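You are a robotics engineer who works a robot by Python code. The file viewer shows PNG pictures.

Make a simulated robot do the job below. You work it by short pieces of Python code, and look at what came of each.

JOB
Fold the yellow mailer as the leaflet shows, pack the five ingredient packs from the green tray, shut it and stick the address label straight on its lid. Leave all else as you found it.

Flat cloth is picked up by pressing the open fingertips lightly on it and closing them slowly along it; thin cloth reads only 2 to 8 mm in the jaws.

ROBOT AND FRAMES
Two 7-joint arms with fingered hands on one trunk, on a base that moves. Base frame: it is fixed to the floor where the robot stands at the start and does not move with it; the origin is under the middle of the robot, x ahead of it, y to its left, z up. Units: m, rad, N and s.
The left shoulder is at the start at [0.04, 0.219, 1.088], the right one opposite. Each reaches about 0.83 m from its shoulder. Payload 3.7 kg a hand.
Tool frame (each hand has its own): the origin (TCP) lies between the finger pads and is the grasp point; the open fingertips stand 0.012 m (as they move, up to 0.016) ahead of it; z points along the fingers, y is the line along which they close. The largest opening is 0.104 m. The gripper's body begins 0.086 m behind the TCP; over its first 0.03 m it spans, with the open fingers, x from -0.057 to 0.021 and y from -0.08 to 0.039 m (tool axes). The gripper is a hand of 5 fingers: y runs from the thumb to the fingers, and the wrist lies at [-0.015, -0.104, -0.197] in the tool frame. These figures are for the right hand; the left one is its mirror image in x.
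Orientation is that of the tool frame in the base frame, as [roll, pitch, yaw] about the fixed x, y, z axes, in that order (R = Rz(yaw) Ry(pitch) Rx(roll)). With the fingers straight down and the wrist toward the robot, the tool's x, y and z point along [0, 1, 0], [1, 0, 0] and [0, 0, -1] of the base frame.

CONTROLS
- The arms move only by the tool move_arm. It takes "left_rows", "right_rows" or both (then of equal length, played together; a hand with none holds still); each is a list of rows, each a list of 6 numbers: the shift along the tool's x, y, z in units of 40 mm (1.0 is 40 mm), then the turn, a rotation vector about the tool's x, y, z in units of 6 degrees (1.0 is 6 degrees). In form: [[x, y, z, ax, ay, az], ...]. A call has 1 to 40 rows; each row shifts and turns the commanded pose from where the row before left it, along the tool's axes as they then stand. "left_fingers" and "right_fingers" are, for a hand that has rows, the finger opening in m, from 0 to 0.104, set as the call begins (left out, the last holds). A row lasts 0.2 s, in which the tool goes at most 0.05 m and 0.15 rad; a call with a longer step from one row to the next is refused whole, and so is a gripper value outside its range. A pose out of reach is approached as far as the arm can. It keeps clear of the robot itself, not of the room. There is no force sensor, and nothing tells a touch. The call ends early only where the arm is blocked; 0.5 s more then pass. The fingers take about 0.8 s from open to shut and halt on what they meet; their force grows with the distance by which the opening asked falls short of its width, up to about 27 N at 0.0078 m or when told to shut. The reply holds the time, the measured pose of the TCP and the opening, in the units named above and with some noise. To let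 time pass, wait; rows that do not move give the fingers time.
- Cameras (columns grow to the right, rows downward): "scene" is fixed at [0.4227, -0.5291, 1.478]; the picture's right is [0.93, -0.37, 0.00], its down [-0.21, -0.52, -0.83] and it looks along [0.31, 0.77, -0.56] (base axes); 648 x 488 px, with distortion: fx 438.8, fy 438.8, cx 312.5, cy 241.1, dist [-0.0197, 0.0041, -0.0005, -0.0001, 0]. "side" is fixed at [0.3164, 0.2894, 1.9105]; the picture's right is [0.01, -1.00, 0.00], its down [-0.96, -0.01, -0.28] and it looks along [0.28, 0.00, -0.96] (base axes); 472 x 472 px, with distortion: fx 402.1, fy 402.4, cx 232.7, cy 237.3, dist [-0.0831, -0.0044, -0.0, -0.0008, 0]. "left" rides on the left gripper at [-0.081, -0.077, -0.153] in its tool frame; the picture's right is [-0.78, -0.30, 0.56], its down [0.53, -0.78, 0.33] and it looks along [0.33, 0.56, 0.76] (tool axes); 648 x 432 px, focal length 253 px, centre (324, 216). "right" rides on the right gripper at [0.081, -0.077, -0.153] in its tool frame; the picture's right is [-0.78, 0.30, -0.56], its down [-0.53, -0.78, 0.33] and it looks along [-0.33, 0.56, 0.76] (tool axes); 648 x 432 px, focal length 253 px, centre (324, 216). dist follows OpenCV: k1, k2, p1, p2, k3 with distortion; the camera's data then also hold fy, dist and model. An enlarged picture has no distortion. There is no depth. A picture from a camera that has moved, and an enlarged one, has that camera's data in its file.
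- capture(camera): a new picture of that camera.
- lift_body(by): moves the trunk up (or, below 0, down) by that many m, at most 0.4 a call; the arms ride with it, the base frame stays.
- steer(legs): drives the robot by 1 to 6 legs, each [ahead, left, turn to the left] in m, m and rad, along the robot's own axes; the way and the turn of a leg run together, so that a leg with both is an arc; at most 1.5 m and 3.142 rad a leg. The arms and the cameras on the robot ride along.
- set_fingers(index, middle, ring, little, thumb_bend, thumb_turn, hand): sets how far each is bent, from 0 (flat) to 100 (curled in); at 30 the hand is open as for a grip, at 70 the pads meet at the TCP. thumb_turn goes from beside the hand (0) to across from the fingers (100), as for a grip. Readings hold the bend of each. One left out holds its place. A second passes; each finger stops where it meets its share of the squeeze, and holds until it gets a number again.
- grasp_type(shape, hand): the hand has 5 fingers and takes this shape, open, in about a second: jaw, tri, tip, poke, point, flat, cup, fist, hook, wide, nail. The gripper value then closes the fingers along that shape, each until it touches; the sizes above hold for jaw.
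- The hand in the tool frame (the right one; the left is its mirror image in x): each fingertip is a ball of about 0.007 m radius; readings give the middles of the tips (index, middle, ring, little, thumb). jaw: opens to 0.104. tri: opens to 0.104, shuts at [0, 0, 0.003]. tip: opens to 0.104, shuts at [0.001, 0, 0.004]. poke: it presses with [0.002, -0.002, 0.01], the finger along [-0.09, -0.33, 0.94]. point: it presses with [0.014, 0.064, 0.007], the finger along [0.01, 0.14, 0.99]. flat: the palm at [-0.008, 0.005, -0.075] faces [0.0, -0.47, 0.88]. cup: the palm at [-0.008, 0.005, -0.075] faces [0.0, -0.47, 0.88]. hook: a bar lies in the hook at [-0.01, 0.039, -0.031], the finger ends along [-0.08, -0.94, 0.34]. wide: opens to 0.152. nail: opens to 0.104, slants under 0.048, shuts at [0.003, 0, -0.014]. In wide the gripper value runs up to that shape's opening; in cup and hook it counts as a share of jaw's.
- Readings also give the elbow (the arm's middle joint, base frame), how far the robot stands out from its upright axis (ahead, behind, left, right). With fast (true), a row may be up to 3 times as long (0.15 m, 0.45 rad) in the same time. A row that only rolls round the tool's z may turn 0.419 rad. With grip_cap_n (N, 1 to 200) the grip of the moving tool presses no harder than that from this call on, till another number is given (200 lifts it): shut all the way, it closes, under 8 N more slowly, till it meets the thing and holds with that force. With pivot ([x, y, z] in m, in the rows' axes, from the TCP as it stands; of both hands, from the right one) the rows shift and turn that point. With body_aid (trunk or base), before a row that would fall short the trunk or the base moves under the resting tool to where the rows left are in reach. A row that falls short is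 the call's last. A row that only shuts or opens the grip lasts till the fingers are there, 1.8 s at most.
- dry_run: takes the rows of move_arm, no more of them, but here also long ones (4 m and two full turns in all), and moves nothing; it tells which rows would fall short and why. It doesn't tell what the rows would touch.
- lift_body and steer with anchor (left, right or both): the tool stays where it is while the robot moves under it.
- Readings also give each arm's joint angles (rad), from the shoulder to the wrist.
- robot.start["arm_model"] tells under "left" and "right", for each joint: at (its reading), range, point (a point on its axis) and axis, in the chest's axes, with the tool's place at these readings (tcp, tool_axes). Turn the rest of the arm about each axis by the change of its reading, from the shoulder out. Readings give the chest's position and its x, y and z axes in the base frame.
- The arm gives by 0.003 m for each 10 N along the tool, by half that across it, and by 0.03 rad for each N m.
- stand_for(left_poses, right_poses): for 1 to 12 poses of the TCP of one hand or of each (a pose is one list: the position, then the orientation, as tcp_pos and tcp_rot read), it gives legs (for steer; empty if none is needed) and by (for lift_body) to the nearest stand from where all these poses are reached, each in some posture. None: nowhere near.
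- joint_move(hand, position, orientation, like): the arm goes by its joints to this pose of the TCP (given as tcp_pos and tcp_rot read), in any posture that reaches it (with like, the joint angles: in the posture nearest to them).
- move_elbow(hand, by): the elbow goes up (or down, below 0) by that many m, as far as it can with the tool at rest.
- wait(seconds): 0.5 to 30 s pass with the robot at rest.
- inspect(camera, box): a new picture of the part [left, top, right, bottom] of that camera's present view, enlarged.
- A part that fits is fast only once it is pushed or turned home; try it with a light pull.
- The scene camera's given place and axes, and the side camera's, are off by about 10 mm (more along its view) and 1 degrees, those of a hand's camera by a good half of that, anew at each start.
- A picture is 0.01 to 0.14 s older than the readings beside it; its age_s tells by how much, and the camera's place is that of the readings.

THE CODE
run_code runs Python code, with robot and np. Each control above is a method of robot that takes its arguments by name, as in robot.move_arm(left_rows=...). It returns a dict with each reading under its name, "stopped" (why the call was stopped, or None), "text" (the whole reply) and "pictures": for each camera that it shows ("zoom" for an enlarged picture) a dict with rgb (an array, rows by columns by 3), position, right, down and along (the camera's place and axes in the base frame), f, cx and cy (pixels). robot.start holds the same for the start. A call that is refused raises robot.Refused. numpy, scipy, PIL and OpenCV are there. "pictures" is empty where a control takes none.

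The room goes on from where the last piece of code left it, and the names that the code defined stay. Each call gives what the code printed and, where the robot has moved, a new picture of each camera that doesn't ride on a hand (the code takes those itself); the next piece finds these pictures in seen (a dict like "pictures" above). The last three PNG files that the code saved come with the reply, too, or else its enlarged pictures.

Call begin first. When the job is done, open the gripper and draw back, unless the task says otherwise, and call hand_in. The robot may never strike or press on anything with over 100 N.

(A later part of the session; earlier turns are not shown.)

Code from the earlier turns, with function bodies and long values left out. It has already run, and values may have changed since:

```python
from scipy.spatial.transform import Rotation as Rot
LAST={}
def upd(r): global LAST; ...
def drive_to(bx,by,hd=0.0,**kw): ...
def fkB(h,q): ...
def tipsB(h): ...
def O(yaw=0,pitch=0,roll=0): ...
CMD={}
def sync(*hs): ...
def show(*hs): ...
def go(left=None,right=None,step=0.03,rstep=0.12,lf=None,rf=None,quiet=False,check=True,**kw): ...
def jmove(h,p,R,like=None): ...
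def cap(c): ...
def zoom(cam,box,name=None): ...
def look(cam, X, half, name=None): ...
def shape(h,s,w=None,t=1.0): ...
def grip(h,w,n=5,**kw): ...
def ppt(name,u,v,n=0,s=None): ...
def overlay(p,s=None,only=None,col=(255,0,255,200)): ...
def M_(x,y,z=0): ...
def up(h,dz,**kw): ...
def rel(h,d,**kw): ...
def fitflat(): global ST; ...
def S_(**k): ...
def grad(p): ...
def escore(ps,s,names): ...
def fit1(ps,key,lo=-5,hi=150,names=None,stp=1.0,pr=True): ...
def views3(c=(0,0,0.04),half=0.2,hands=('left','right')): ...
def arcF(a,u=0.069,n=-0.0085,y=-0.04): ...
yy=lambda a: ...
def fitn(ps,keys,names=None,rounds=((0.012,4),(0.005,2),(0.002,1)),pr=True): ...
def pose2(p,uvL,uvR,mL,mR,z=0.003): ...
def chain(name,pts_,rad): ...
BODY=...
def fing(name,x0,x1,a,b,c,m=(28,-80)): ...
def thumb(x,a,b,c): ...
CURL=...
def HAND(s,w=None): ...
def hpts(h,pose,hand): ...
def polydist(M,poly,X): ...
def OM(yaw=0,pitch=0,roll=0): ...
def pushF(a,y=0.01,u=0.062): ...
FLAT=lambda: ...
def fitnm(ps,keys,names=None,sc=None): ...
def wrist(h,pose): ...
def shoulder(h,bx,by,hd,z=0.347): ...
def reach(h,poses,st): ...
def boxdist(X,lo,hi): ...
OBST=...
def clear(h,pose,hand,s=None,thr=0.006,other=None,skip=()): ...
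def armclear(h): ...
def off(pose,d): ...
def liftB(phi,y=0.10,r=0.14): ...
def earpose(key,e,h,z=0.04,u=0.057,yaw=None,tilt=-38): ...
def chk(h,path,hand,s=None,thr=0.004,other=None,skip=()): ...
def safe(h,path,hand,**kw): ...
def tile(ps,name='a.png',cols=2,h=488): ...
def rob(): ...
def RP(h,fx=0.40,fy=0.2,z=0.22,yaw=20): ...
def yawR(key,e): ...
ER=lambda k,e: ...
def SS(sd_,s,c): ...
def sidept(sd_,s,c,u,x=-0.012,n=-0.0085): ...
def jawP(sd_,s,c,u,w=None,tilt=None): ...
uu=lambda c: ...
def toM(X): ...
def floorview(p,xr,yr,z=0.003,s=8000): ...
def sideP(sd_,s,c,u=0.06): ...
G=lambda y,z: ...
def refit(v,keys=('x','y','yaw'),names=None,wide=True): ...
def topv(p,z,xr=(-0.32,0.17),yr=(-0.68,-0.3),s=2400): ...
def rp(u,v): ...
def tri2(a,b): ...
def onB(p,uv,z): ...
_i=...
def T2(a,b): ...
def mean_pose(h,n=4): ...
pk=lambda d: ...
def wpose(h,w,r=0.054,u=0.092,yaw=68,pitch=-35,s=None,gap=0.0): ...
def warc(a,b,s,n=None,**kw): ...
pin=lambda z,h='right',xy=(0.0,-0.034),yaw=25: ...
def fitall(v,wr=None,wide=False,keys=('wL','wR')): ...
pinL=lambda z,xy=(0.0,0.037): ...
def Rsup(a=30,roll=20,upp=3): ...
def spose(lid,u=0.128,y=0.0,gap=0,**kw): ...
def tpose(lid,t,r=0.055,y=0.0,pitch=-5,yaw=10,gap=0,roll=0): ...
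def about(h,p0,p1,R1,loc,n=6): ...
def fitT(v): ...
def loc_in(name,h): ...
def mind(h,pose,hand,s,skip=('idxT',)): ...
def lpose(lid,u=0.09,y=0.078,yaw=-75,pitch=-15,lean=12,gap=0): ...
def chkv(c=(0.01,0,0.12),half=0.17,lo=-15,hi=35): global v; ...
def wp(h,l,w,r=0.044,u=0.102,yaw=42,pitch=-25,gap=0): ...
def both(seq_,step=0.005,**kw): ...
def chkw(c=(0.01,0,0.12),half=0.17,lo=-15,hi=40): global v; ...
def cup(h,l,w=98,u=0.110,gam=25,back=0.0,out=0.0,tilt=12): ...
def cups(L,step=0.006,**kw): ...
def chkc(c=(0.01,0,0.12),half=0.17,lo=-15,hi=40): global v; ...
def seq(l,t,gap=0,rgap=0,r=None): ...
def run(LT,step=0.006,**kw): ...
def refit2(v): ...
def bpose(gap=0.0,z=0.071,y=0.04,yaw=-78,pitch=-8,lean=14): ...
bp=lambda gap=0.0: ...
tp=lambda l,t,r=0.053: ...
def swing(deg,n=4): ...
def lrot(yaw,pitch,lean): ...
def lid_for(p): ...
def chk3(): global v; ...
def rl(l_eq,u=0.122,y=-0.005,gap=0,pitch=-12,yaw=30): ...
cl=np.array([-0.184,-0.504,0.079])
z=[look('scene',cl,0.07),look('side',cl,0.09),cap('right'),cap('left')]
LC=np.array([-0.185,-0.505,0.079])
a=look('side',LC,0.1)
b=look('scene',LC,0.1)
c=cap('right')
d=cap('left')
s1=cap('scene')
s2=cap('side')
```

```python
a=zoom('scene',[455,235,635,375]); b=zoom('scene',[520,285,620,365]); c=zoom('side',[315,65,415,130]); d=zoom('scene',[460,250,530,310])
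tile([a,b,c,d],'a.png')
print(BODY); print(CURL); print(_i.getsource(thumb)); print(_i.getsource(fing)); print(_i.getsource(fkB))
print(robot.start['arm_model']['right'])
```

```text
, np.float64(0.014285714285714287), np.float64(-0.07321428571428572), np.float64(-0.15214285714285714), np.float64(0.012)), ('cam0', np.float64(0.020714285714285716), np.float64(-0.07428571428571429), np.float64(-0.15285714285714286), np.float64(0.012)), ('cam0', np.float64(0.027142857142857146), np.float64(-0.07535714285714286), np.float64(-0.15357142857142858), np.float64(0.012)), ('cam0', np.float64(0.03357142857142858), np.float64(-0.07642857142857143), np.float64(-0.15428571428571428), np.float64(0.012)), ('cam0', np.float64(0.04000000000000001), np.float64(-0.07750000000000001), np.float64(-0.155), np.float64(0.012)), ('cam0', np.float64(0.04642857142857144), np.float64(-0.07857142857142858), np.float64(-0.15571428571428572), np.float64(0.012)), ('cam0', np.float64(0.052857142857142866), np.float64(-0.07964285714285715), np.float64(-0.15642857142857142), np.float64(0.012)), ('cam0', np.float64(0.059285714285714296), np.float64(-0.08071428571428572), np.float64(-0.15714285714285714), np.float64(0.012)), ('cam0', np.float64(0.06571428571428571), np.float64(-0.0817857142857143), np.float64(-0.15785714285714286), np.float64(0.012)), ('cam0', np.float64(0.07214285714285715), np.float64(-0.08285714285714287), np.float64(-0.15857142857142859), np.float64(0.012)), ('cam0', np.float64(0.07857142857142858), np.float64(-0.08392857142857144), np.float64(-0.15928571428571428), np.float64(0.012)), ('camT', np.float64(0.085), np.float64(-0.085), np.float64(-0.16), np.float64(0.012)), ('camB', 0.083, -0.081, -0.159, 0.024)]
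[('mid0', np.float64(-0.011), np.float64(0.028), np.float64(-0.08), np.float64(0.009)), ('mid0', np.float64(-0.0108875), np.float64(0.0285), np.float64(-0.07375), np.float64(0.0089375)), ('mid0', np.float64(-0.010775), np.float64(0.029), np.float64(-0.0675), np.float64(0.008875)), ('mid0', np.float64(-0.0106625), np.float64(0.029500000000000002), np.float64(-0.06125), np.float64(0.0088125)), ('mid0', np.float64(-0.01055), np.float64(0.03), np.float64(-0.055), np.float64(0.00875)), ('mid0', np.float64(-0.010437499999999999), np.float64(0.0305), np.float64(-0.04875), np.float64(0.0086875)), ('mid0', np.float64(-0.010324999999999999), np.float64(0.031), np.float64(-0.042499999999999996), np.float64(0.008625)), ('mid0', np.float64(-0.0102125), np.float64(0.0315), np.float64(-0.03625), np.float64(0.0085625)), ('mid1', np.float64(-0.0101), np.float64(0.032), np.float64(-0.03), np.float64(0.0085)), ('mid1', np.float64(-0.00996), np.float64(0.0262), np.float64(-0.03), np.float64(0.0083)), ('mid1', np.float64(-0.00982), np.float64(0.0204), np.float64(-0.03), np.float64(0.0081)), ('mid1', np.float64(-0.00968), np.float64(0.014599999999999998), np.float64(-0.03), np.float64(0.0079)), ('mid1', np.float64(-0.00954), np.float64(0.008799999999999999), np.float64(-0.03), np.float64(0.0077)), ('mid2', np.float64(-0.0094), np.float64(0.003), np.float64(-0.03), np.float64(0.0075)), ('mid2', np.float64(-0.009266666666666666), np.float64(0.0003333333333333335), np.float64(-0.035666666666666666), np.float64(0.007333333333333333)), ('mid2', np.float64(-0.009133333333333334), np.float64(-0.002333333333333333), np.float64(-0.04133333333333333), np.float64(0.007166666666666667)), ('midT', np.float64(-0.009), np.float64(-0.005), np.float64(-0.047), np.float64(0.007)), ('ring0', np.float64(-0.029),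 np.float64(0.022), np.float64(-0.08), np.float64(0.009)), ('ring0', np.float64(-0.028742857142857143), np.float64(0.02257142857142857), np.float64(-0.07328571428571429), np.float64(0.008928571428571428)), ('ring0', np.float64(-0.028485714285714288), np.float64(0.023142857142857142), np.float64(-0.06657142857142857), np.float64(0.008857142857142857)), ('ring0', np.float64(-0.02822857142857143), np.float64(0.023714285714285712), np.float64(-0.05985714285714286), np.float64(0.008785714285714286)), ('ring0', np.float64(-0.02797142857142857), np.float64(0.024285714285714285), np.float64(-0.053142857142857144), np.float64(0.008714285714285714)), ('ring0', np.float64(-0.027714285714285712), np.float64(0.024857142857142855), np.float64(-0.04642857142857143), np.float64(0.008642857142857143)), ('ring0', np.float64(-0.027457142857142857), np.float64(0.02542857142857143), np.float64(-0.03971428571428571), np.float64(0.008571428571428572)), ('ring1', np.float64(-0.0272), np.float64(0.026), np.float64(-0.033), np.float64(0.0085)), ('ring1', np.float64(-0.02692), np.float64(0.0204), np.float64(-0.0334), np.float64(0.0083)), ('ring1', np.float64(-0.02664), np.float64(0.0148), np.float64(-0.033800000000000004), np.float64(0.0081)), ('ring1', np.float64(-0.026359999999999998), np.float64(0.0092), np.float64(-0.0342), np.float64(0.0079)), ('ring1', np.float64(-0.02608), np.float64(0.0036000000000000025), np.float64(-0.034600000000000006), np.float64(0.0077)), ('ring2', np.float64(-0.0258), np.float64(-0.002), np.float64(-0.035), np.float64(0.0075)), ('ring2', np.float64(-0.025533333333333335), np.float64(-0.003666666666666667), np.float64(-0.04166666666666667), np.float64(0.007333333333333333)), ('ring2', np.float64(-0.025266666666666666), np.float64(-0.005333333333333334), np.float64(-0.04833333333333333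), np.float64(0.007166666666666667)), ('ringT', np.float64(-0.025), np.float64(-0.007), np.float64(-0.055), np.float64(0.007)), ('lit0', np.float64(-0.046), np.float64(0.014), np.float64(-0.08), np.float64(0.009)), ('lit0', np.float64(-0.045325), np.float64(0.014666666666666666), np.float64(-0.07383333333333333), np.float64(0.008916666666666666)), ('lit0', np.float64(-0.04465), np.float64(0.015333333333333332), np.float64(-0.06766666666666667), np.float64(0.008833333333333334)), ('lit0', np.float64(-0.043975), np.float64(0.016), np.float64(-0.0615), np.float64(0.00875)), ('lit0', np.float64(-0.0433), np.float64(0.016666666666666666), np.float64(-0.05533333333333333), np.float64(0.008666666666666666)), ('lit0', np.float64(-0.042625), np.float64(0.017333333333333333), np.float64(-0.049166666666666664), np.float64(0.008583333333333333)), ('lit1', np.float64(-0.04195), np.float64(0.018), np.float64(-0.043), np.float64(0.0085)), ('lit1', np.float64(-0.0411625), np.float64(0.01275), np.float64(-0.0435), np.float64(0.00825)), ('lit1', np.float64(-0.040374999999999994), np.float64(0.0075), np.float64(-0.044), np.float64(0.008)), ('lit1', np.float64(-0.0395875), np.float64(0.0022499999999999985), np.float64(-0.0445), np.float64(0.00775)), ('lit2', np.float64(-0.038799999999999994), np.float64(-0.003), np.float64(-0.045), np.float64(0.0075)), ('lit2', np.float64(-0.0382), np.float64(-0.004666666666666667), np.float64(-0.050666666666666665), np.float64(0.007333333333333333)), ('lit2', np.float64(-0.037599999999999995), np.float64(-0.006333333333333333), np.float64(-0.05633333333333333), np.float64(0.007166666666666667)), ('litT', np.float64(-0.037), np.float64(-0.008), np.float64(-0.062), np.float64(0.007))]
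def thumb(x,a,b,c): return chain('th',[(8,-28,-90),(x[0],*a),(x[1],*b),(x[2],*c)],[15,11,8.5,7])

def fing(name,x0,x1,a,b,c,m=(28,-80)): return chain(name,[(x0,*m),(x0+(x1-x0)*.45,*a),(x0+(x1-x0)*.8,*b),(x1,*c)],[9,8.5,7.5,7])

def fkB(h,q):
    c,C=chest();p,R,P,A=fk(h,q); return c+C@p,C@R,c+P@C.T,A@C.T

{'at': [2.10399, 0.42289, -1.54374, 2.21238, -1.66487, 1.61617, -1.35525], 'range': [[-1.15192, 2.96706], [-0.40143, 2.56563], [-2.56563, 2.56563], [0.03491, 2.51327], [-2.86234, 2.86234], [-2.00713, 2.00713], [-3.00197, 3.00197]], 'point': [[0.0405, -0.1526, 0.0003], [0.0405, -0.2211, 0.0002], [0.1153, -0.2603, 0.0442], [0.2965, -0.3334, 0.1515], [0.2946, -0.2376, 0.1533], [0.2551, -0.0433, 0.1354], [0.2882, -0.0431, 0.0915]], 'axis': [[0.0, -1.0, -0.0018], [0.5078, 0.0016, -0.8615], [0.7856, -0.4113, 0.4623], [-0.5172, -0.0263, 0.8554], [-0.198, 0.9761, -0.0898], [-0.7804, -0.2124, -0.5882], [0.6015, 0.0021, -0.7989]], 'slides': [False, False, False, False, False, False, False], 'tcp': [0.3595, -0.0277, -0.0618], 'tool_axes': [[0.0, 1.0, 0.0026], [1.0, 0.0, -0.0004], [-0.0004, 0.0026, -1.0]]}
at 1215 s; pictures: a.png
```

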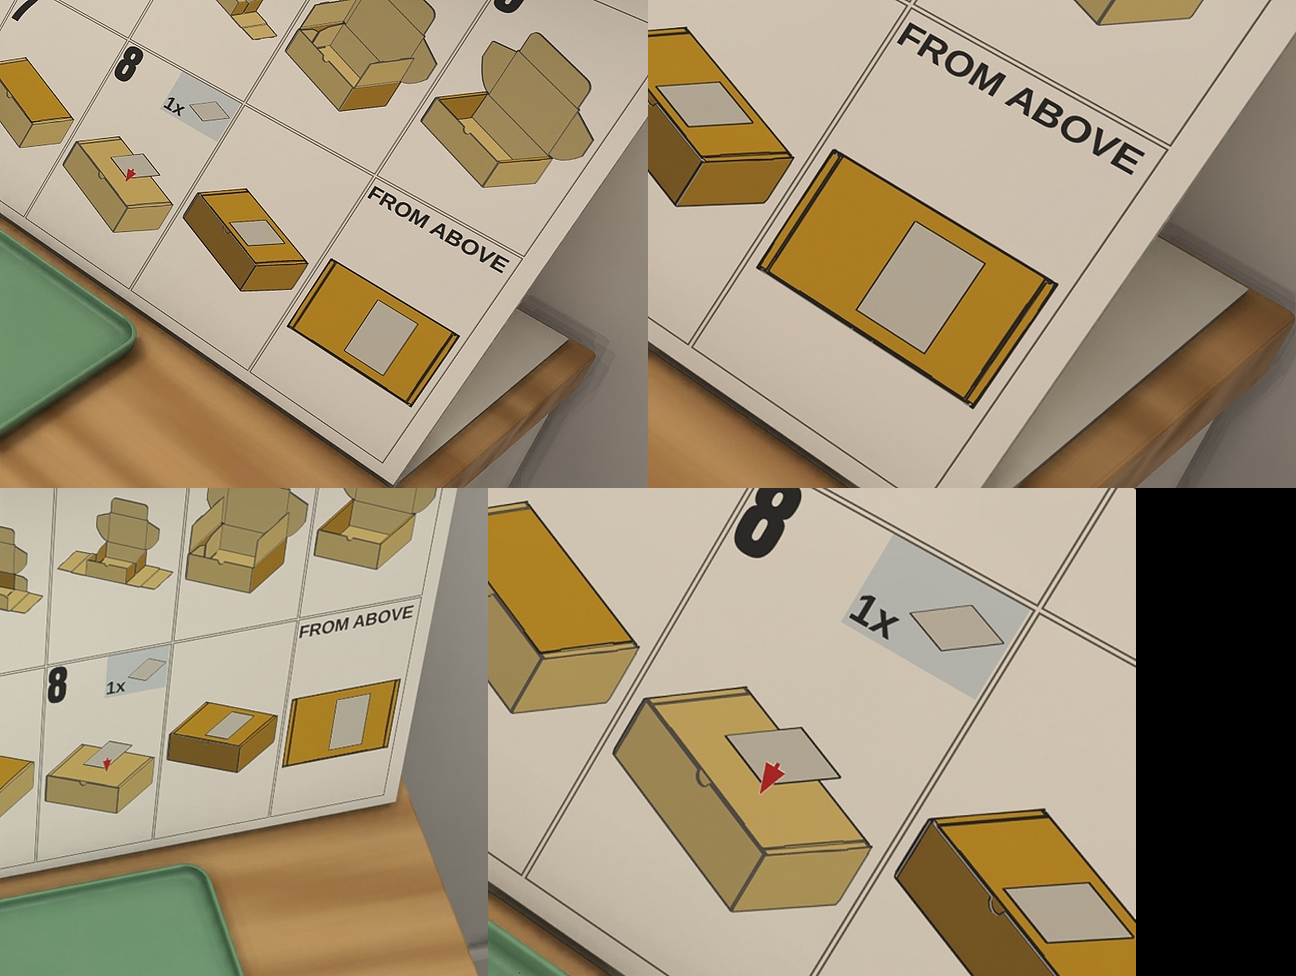

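```python
from scipy.optimize import least_squares
def PU(yaw,tilt=0,roll=0):
    # palm-up: tool z along yaw, tilted down by tilt; tool y down
    R=np.array([[0,0,1],[-1,0,0],[0,-1,0]],float)  # columns: x=(0,-1,0), y=(0,0,-1), z=(1,0,0)
    return Rot.from_euler('xyz',[roll,tilt,yaw],degrees=True).as_matrix()@R
print(PU(0),np.linalg.det(PU(0)))
def ik(h,p,R,q0,w=0.02):
    rg=np.array(robot.start['arm_model'][h]['range'])
    def f(q):
        pp,RR,P,A=fkB(h,q)
        return np.r_[(pp-p)*10,Rot.from_matrix(RR@R.T).as_rotvec()*2,w*(q-q0)]
    r=least_squares(f,np.clip(q0,rg[:,0]+0.02,rg[:,1]-0.02),bounds=(rg[:,0]+0.01,rg[:,1]-0.01))
    return r.x,np.linalg.norm(r.fun[:6])
q=np.array(LAST['right_joint angles']); print(fkB('right',q)[2].round(3))
for seed in ([1.05,1.4,-0.94,2.0,1.56,-0.9,2.8],[1.05,1.4,-0.94,2.0,1.56,-0.9,-2.8],[1.05,1.4,-0.94,2.0,-1.56,0.9,0]):
  for (p,yaw,t) in [((-0.187,-0.552,0.079),86.6,0),((-0.187,-0.60,0.2),86.6,0),((-0.17,-0.55,0.2),60,10),((-0.15,-0.5,0.2),30,10),((-0.15,-0.42,0.2),3,20),((-0.18,-0.40,0.12),3,20)]:
    qq,e=ik('right',np.array(p),PU(yaw,t),np.array(seed)); seed=qq
    print(p,yaw,t,qq.round(2),round(e,3),'elbow',fkB('right',qq)[2][3].round(2))
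  print()
```

```text
[[ 0.  0.  1.]
 [-1.  0.  0.]
 [ 0. -1.  0.]] 1.0
[[-0.572 -0.56   0.352]
 [-0.562 -0.627  0.352]
 [-0.56  -0.722  0.359]
 [-0.536 -0.943  0.376]
 [-0.454 -0.895  0.382]
 [-0.307 -0.76   0.389]
 [-0.273 -0.736  0.353]]
(-0.187, -0.552, 0.079) 86.6 0 [ 0.55  1.24 -0.9   1.82  2.11 -0.86  1.85] 0.001 elbow [-0.45 -0.91  0.26]
(-0.187, -0.6, 0.2) 86.6 0 [ 0.68  1.45 -0.77  1.89  2.3  -1.07  1.93] 0.0 elbow [-0.47 -0.93  0.32]
(-0.17, -0.55, 0.2) 60 10 [ 1.05  1.41 -1.06  2.24  1.6  -0.86  2.99] 0.038 elbow [-0.45 -0.93  0.33]
(-0.15, -0.5, 0.2) 30 10 [ 2.3   1.06 -2.56  2.08  2.1  -0.36  2.99] 0.952 elbow [-0.39 -0.88  0.45]
(-0.15, -0.42, 0.2) 3 20 [ 1.94  0.66 -2.56  2.35  2.85  0.96  2.58] 1.539 elbow [-0.29 -0.78  0.43]
(-0.18, -0.4, 0.12) 3 20 [ 1.73  0.53 -2.56  2.32  2.85  1.12  2.59] 1.38 elbow [-0.26 -0.74  0.38]

(-0.187, -0.552, 0.079) 86.6 0 [ 1.87  1.15 -2.56  1.82 -0.18  0.56 -1.93] 0.002 elbow [-0.38 -0.89  0.38]
(-0.187, -0.6, 0.2) 86.6 0 [ 2.3   1.43 -2.53  1.89 -0.61  0.93 -1.4 ] 0.001 elbow [-0.47 -0.93  0.38]
(-0.17, -0.55, 0.2) 60 10 [ 2.41  1.33 -2.56  2.25 -1.44  0.59 -0.13] 0.001 elbow [-0.45 -0.92  0.41]
(-0.15, -0.5, 0.2) 30 10 [ 2.01  0.98 -2.13  2.4  -2.31  0.95  1.33] 0.001 elbow [-0.35 -0.85  0.42]
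(-0.15, -0.42, 0.2) 3 20 [ 1.98  0.38 -1.95  2.1  -1.92  1.33  1.87] 0.0 elbow [-0.27 -0.69  0.47]
(-0.18, -0.4, 0.12) 3 20 [ 1.81  0.25 -2.04  2.11 -2.13  1.35  2.09] 0.0 elbow [-0.25 -0.64  0.42]

(-0.187, -0.552, 0.079) 86.6 0 [ 0.52  1.23 -0.86  1.82 -1.04  0.87 -1.28] 0.001 elbow [-0.45 -0.91  0.25]
(-0.187, -0.6, 0.2) 86.6 0 [ 0.65  1.45 -0.72  1.89 -0.85  1.07 -1.21] 0.0 elbow [-0.47 -0.93  0.32]
(-0.17, -0.55, 0.2) 60 10 [ 0.73  1.36 -0.71  2.25 -1.6   0.95 -0.11] 0.001 elbow [-0.45 -0.92  0.3 ]
(-0.15, -0.5, 0.2) 30 10 [ 0.83  0.89 -0.8   2.4  -2.34  1.49  0.81] 0.001 elbow [-0.36 -0.84  0.22]
(-0.15, -0.42, 0.2) 3 20 [ 1.2   0.36 -1.14  2.1  -2.38  2.    1.45] 0.001 elbow [-0.27 -0.68  0.25]
(-0.18, -0.4, 0.12) 3 20 [ 1.06  0.33 -1.32  2.11 -2.57  1.92  1.55] 0.0 elbow [-0.28 -0.67  0.21]
at 1215 s; pictures: none, as the robot has not moved
```

```python
shape('right','tri',0.03)
print(np.round(LAST['right_fingertips'],4),LAST['right_grip_width'])
q0=np.array(LAST['right_joint angles'])
pT=np.array([-0.195,-0.63,0.24]); RT=PU(86.6,5)
q1,e=ik('right',pT,RT,np.array([0.9,1.45,-1.0,1.89,-0.85,1.07,-1.21])); print(q1.round(2),e)
for a in np.linspace(0,1,11):
    p,R,P,A=fkB('right',q0+(q1-q0)*a)
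    n,X,r=hpts('right',(p,R),HAND('tri',0.03))
    print(round(a,1),p.round(3),'minz',(X[:,2]-r).min().round(3),'maxz',(X[:,2]+r).max().round(3),'maxx',X[:,0].max().round(3),clear('right',(p,R),HAND('tri',0.03),thr=0.05))
```

```text
[[ 0.0075  0.0223  0.0042]
 [-0.0096  0.0224  0.0035]
 [-0.0246 -0.0071 -0.0562]
 [-0.0358 -0.0075 -0.0617]
 [ 0.0002 -0.0231  0.0026]] 0.0302
[ 0.97  1.54 -0.93  1.89 -0.83  1.21 -1.15] 5.4674172813380975e-05
0.0 [-0.199 -0.664  0.221] minz 0.206 maxz 0.439 maxx -0.162 
0.1 [-0.143 -0.678  0.254] minz 0.236 maxz 0.438 maxx -0.118 
0.2 [-0.103 -0.685  0.296] minz 0.277 maxz 0.436 maxx -0.085 
0.3 [-0.081 -0.683  0.339] minz 0.272 maxz 0.433 maxx -0.07 
0.4 [-0.076 -0.67   0.376] minz 0.265 maxz 0.439 maxx -0.072 
0.5 [-0.086 -0.65   0.397] minz 0.266 maxz 0.436 maxx -0.079 
0.6 [-0.105 -0.627  0.4  ] minz 0.276 maxz 0.425 maxx -0.097 
0.7 [-0.128 -0.608  0.382] minz 0.29 maxz 0.421 maxx -0.121 
0.8 [-0.153 -0.599  0.345] minz 0.28 maxz 0.417 maxx -0.136 
0.9 [-0.176 -0.605  0.295] minz 0.238 maxz 0.413 maxx -0.125 
1.0 [-0.195 -0.63   0.24 ] minz 0.189 maxz 0.409 maxx -0.119
at 1219 s; pictures: scene, side
```

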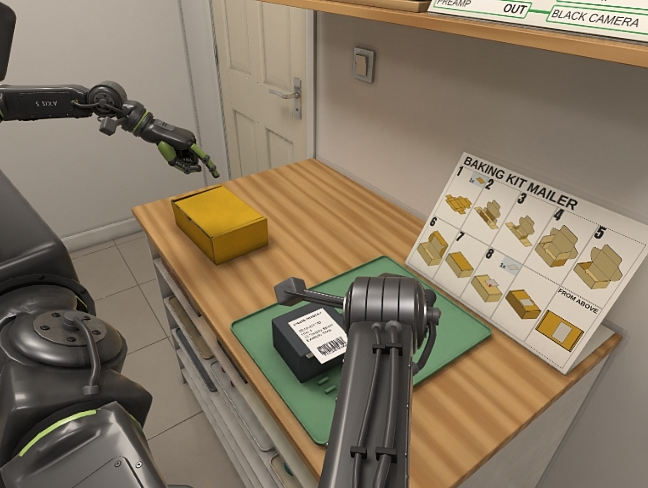

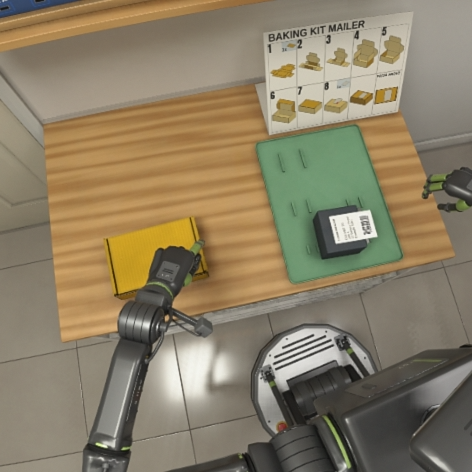

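```python
jmove('right',pT,RT,like=q1)
armclear('right')
grip('right',0.0); print(np.round(LAST['right_fingertips'],4),LAST['right_grip_width'])
c=cap('right')
grip('right',0.03); print(np.round(LAST['right_fingertips'],4),LAST['right_grip_width'])
d=cap('right')
tile([c,d,look('side',[-0.19,-0.62,0.15],0.15),look('scene',[-0.19,-0.6,0.15],0.15)],'a.png')
```

```text
right p [-0.195  -0.6304  0.2401] ypr [-92.6  84.9   0.7] err mm [ 0.  -0.4  0.1] deg [-0.1 -0.1  0.1] w 0.0303 q [ 0.87  1.54 -0.82  1.88 -0.83  1.22 -1.15]
right elbow [-0.488 -0.935  0.347] wrist [-0.22  -0.818  0.362] {}
[[ 0.0048  0.0028  0.0037]
 [-0.0123  0.0001  0.0022]
 [-0.0244 -0.0073 -0.0607]
 [-0.0359 -0.008  -0.0667]
 [-0.0019 -0.0024  0.0013]] 0.0
[[ 0.0073  0.0226  0.0038]
 [-0.0077  0.0218  0.0032]
 [-0.0243 -0.0069 -0.0565]
 [-0.0374 -0.0085 -0.0624]
 [-0.0001 -0.0232  0.002 ]] 0.0318
at 1228 s; pictures: scene, side, a.png
```

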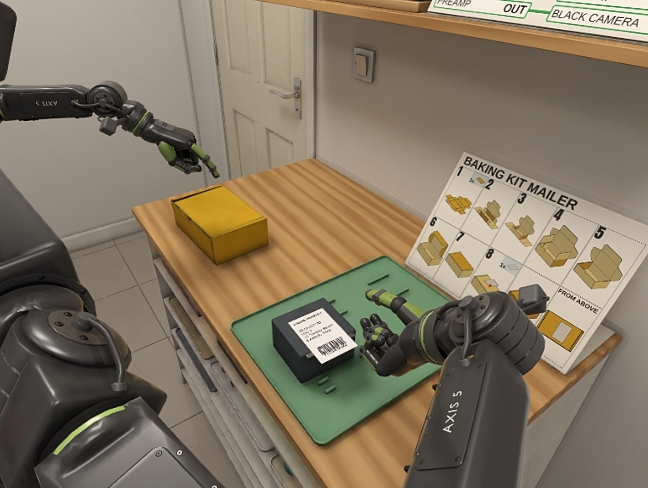

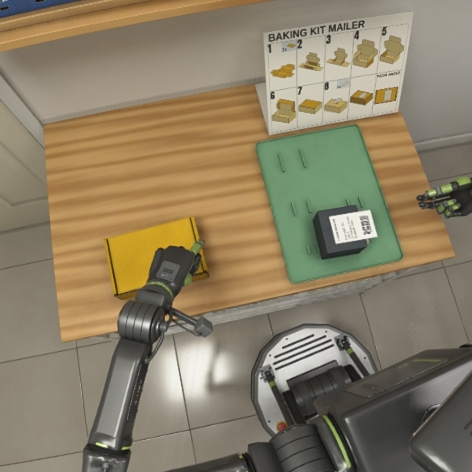

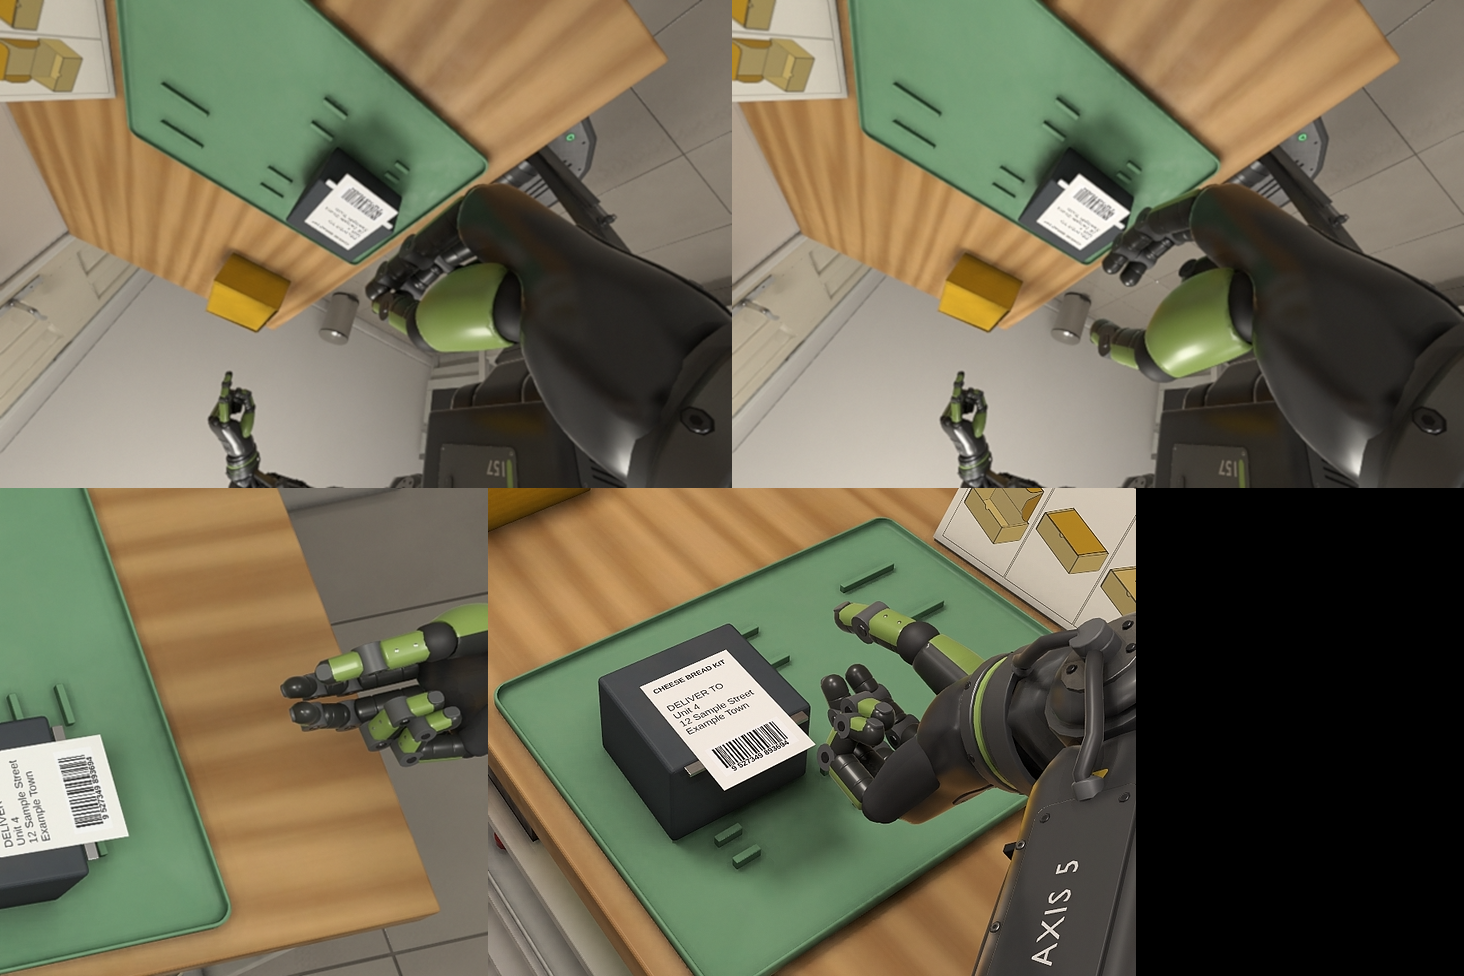

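```python
H3=HAND('tri',0.03)
pp=(np.array([-0.1905,-0.603,0.082]),PU(86.6,2))
print(clear('right',pp,H3,thr=0.04))
safe('right',[(np.array([-0.192,-0.615,0.15]),PU(86.6,3)),pp],H3,step=0.02)
upd(robot.wait(seconds=0.5)); armclear('right')
a=look('side',[-0.187,-0.55,0.079],0.07); b=look('scene',[-0.187,-0.55,0.079],0.07); c=look('right',[-0.187,-0.53,0.079],0.07)
tile([a,b,c],'a.png')
tile([{'rgb':topv(p,0.079,(-0.25,-0.12),(-0.6,-0.43),4000)} for p in (a,b,c)],'b.png')
```

```text
mid1/rimR:17 mid1/tray:26 mid1/table:28 midT/label:32 idx1/rimR:33 idxT/label:33 thT/label:36 ring1/rimR:37
right p [-0.1909 -0.6037  0.0829] ypr [-91.9  87.9   1.6] err mm [-0.4 -0.7  0.9] deg [-0.1 -0.1 -0. ] w 0.0318 q [ 0.7   1.38 -1.1   1.78 -0.84  0.89 -1.48]
right elbow [-0.46  -0.922  0.297] wrist [-0.216 -0.796  0.193] {}
at 1231 s; pictures: scene, side, a.png, b.png
```

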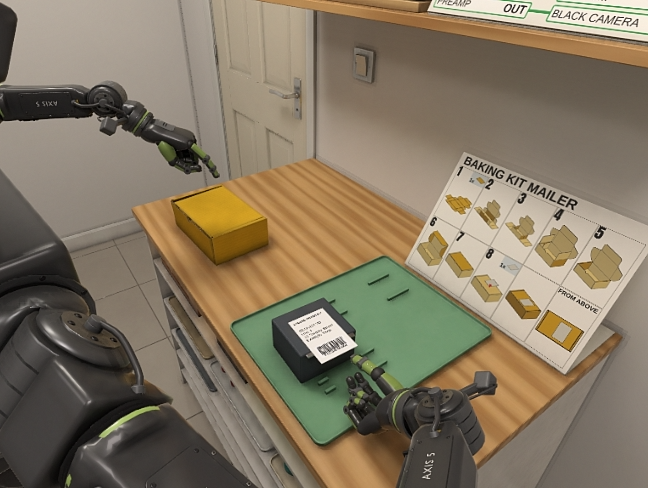

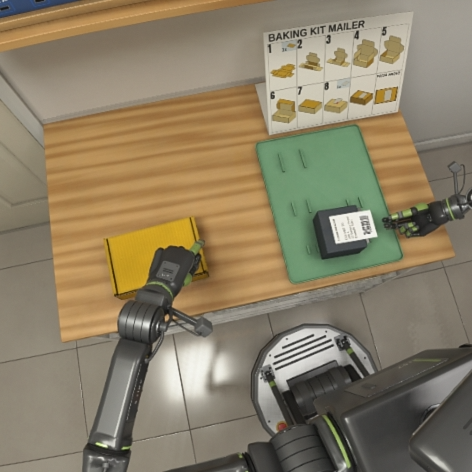

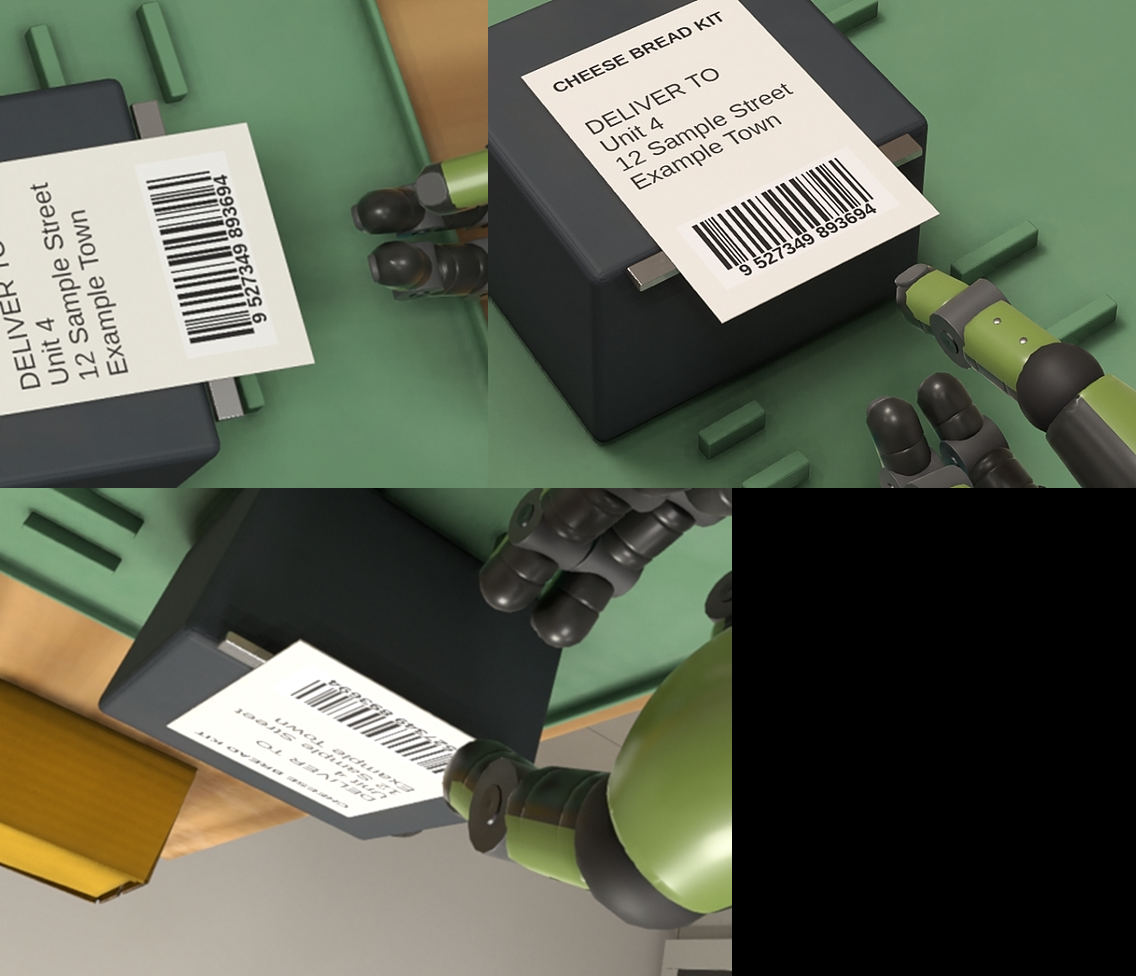

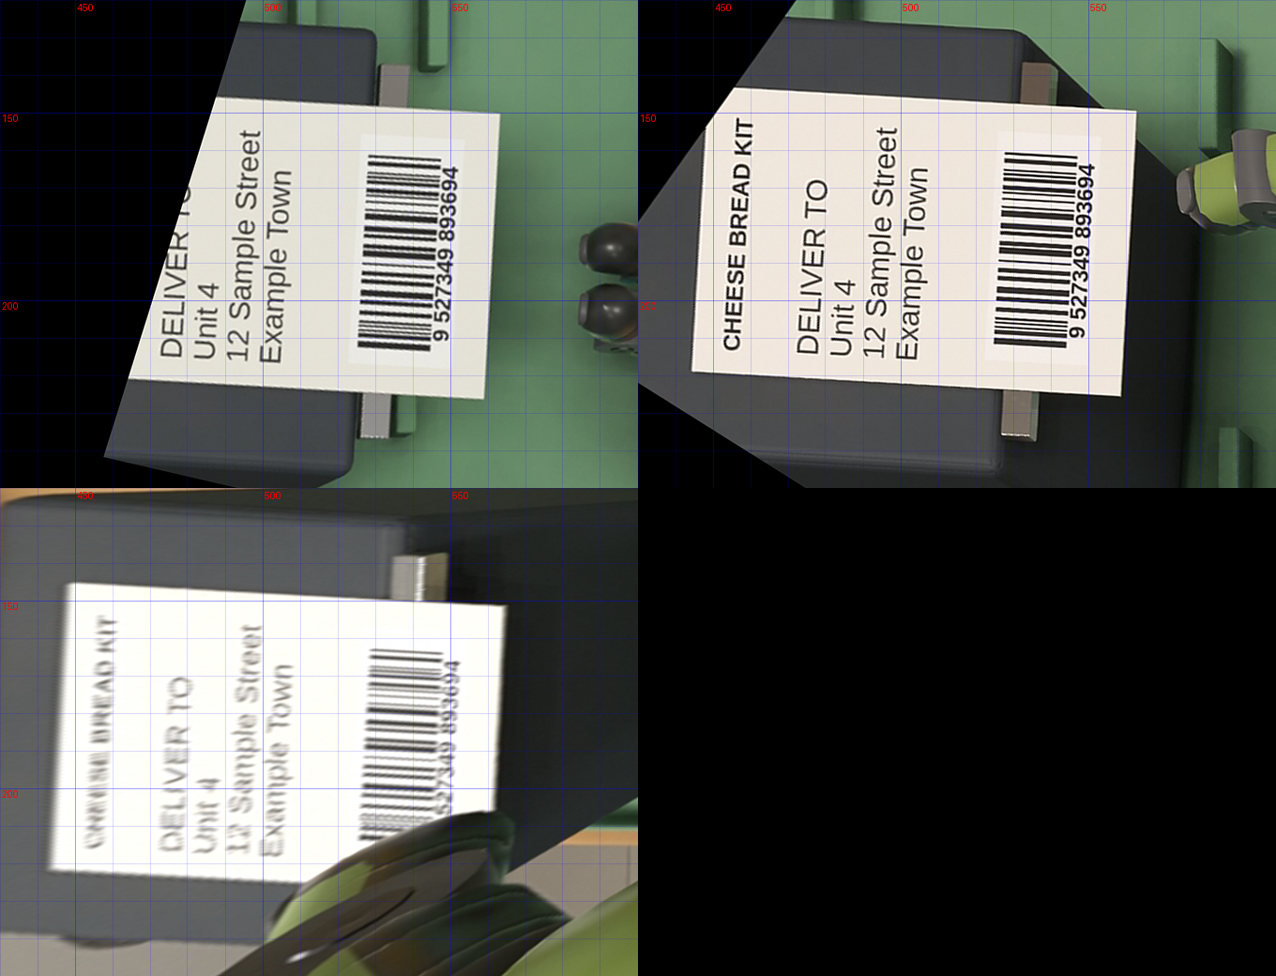

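```python
pg=(np.array([-0.1865,-0.5535,0.0785]),PU(86.6,0))
go(right=[(pg[0]+[-0.001,-0.02,0],pg[1]),pg],step=0.008)
upd(robot.wait(seconds=0.5)); print(tipsB('right').round(4))
grip('right',0.012,4); print(tipsB('right').round(4))
a=look('side',[-0.187,-0.54,0.079],0.07); b=look('scene',[-0.187,-0.54,0.079],0.07); c=look('right',[-0.187,-0.54,0.079],0.06)
tile([a,b,c],'a.png')
```

```text
right p [-0.1861 -0.5528  0.0785] ypr [-72.4  89.7  21. ] err mm [0.4 0.7 0. ] deg [-0.3 -0.1 -0. ] w 0.0318 q [ 0.73  1.28 -1.12  1.82 -0.94  0.81 -1.35]
[[-0.1787 -0.5497  0.0561]
 [-0.1937 -0.5495  0.0569]
 [-0.2137 -0.608   0.0858]
 [-0.2272 -0.6131  0.0874]
 [-0.1862 -0.5509  0.1019]]
[[-0.1777 -0.5499  0.0653]
 [-0.195  -0.5493  0.0652]
 [-0.2145 -0.606   0.0862]
 [-0.2258 -0.6129  0.0867]
 [-0.1865 -0.5498  0.0923]]
at 1235 s; pictures: scene, side, a.png
```

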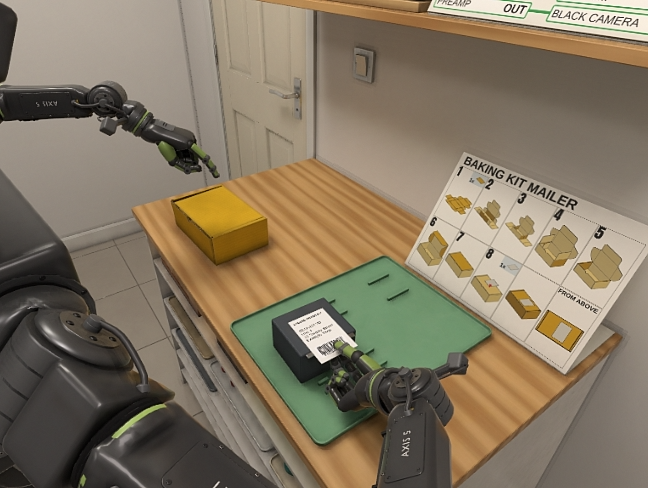

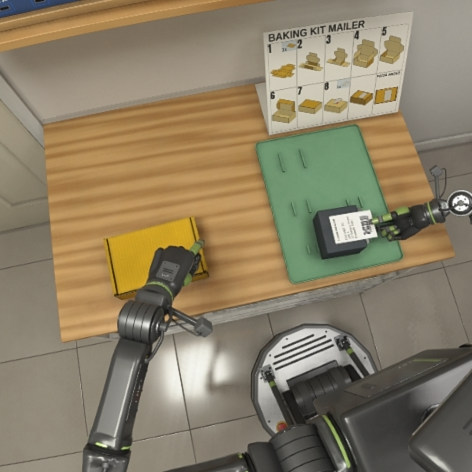

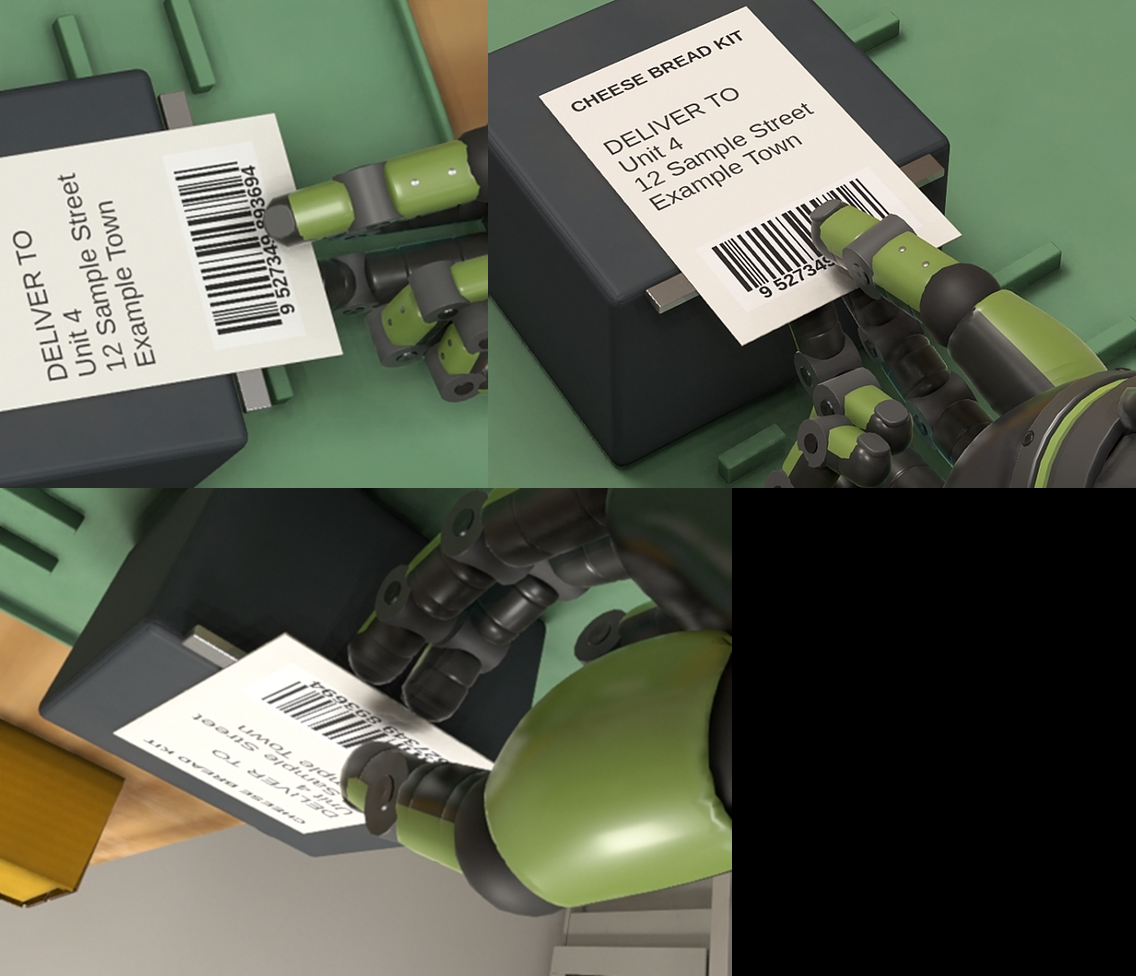

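```python
grip('right',0.006,3,grip_cap_n=10); print(tipsB('right').round(4))
grip('right',0.0,6,grip_cap_n=10); print(tipsB('right').round(4),LAST['right_grip_width']); print(np.round(LAST['right_fingertips'],4)); show('right')
a=look('side',[-0.187,-0.51,0.079],0.09); b=look('scene',[-0.187,-0.52,0.079],0.08); c=look('right',[-0.187,-0.54,0.079],0.06)
tile([a,b,c],'a.png')
```

```text
[[-0.1792 -0.5524  0.0716]
 [-0.1963 -0.5519  0.0727]
 [-0.2158 -0.6166  0.0849]
 [-0.2291 -0.6218  0.0846]
 [-0.1865 -0.5519  0.0854]]
[[-0.1785 -0.5518  0.0733]
 [-0.1962 -0.5514  0.0731]
 [-0.2162 -0.6173  0.083 ]
 [-0.2281 -0.6215  0.0835]
 [-0.1867 -0.5523  0.0846]] 0.0057
[[ 0.0085  0.0053  0.0025]
 [-0.0092  0.0055  0.0019]
 [-0.0255 -0.0041 -0.065 ]
 [-0.0371 -0.0046 -0.0699]
 [ 0.0004 -0.006   0.0015]]
right p [-0.1871 -0.5538  0.0786] ypr [-63.2  89.7  30. ] err mm [-0.6 -0.3  0.1] deg [-0.3 -0.2  0.2] w 0.0057 q [ 0.73  1.28 -1.12  1.82 -0.94  0.81 -1.35]
at 1239 s; pictures: scene, side, a.png
```

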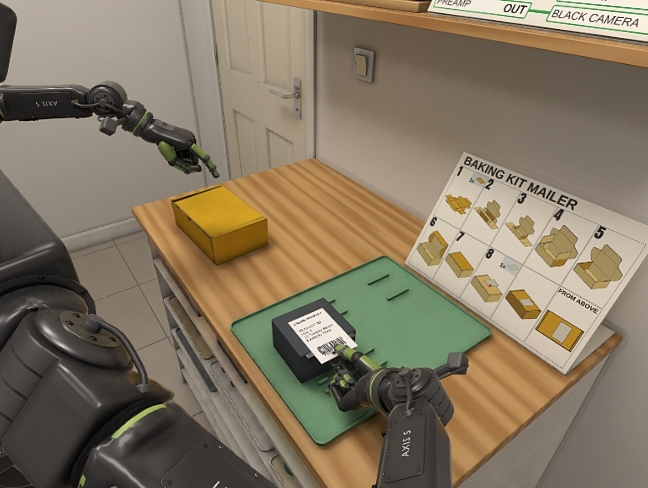

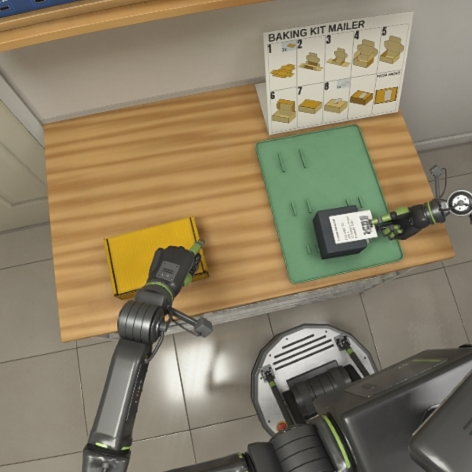

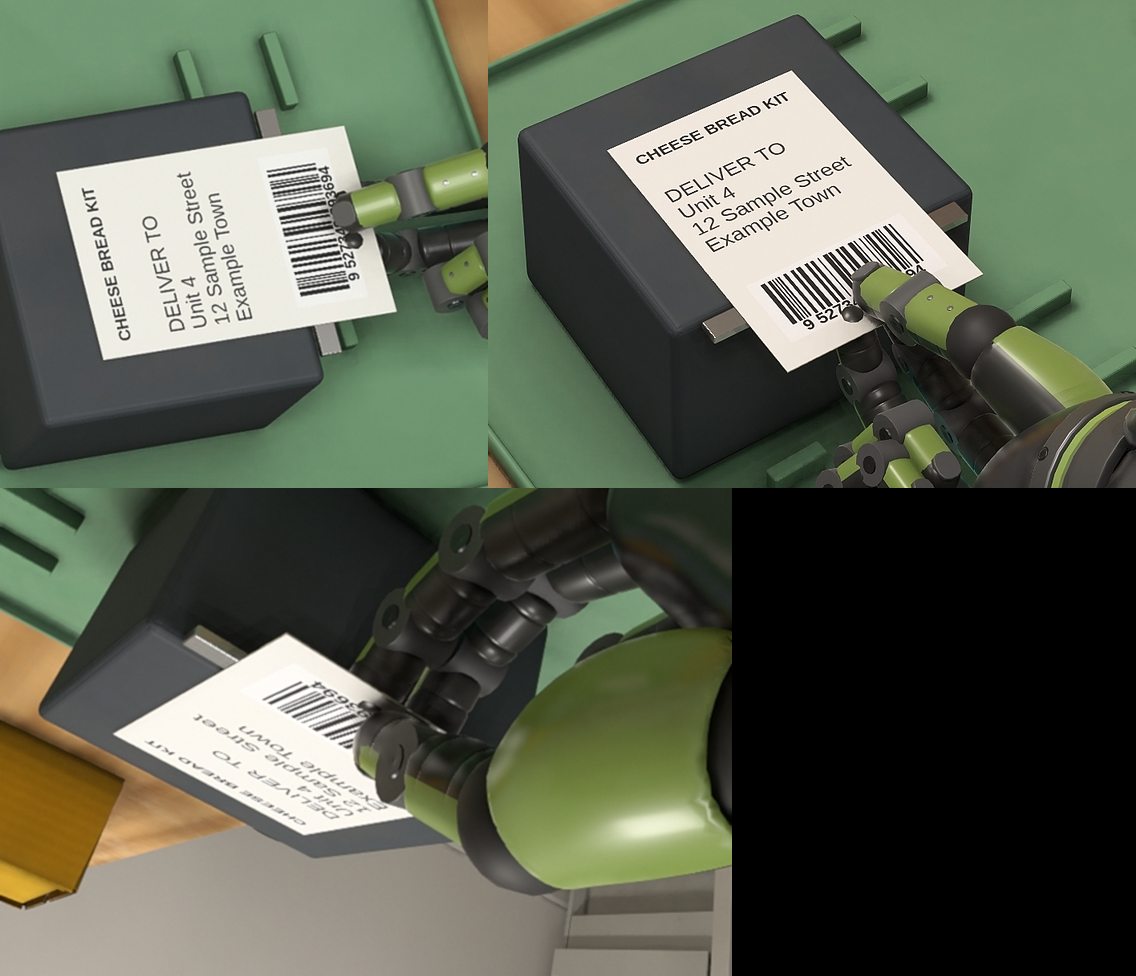

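```python
def lpics(X=(-0.187,-0.51,0.085),half=0.09,name='a.png'):
    a=look('side',X,half); b=look('scene',X,half*0.9); c=look('right',X,half*0.8); d=look('left',X,half)
    tile([a,b,c,d],name); return a,b,c,d
go(right=(pg[0]+[0,0,0.006],PU(86.6,2.5)),step=0.0015,rstep=0.02)
upd(robot.wait(seconds=0.5)); print(np.round(LAST['right_fingertips'],4),LAST['right_grip_width']); show('right')
v=lpics()
```

```text
right p [-0.1871 -0.554   0.0843] ypr [-93.2  87.5   0. ] err mm [-0.6 -0.5 -0.2] deg [-0.   0.   0.2] w 0.0029 q [ 0.76  1.29 -1.13  1.84 -1.    0.83 -1.28]
[[ 0.0089  0.0054  0.0026]
 [-0.0096  0.0049  0.0026]
 [-0.0255 -0.0041 -0.065 ]
 [-0.0371 -0.0046 -0.0699]
 [ 0.0001 -0.0066  0.0019]] 0.0029
right p [-0.1871 -0.5541  0.0843] ypr [-92.1  87.6   1.4] err mm [-0.6 -0.6 -0.2] deg [ 0.1 -0.1 -0.1] w 0.0029 q [ 0.76  1.29 -1.13  1.84 -1.    0.83 -1.28]
at 1240 s; pictures: scene, side, a.png
```

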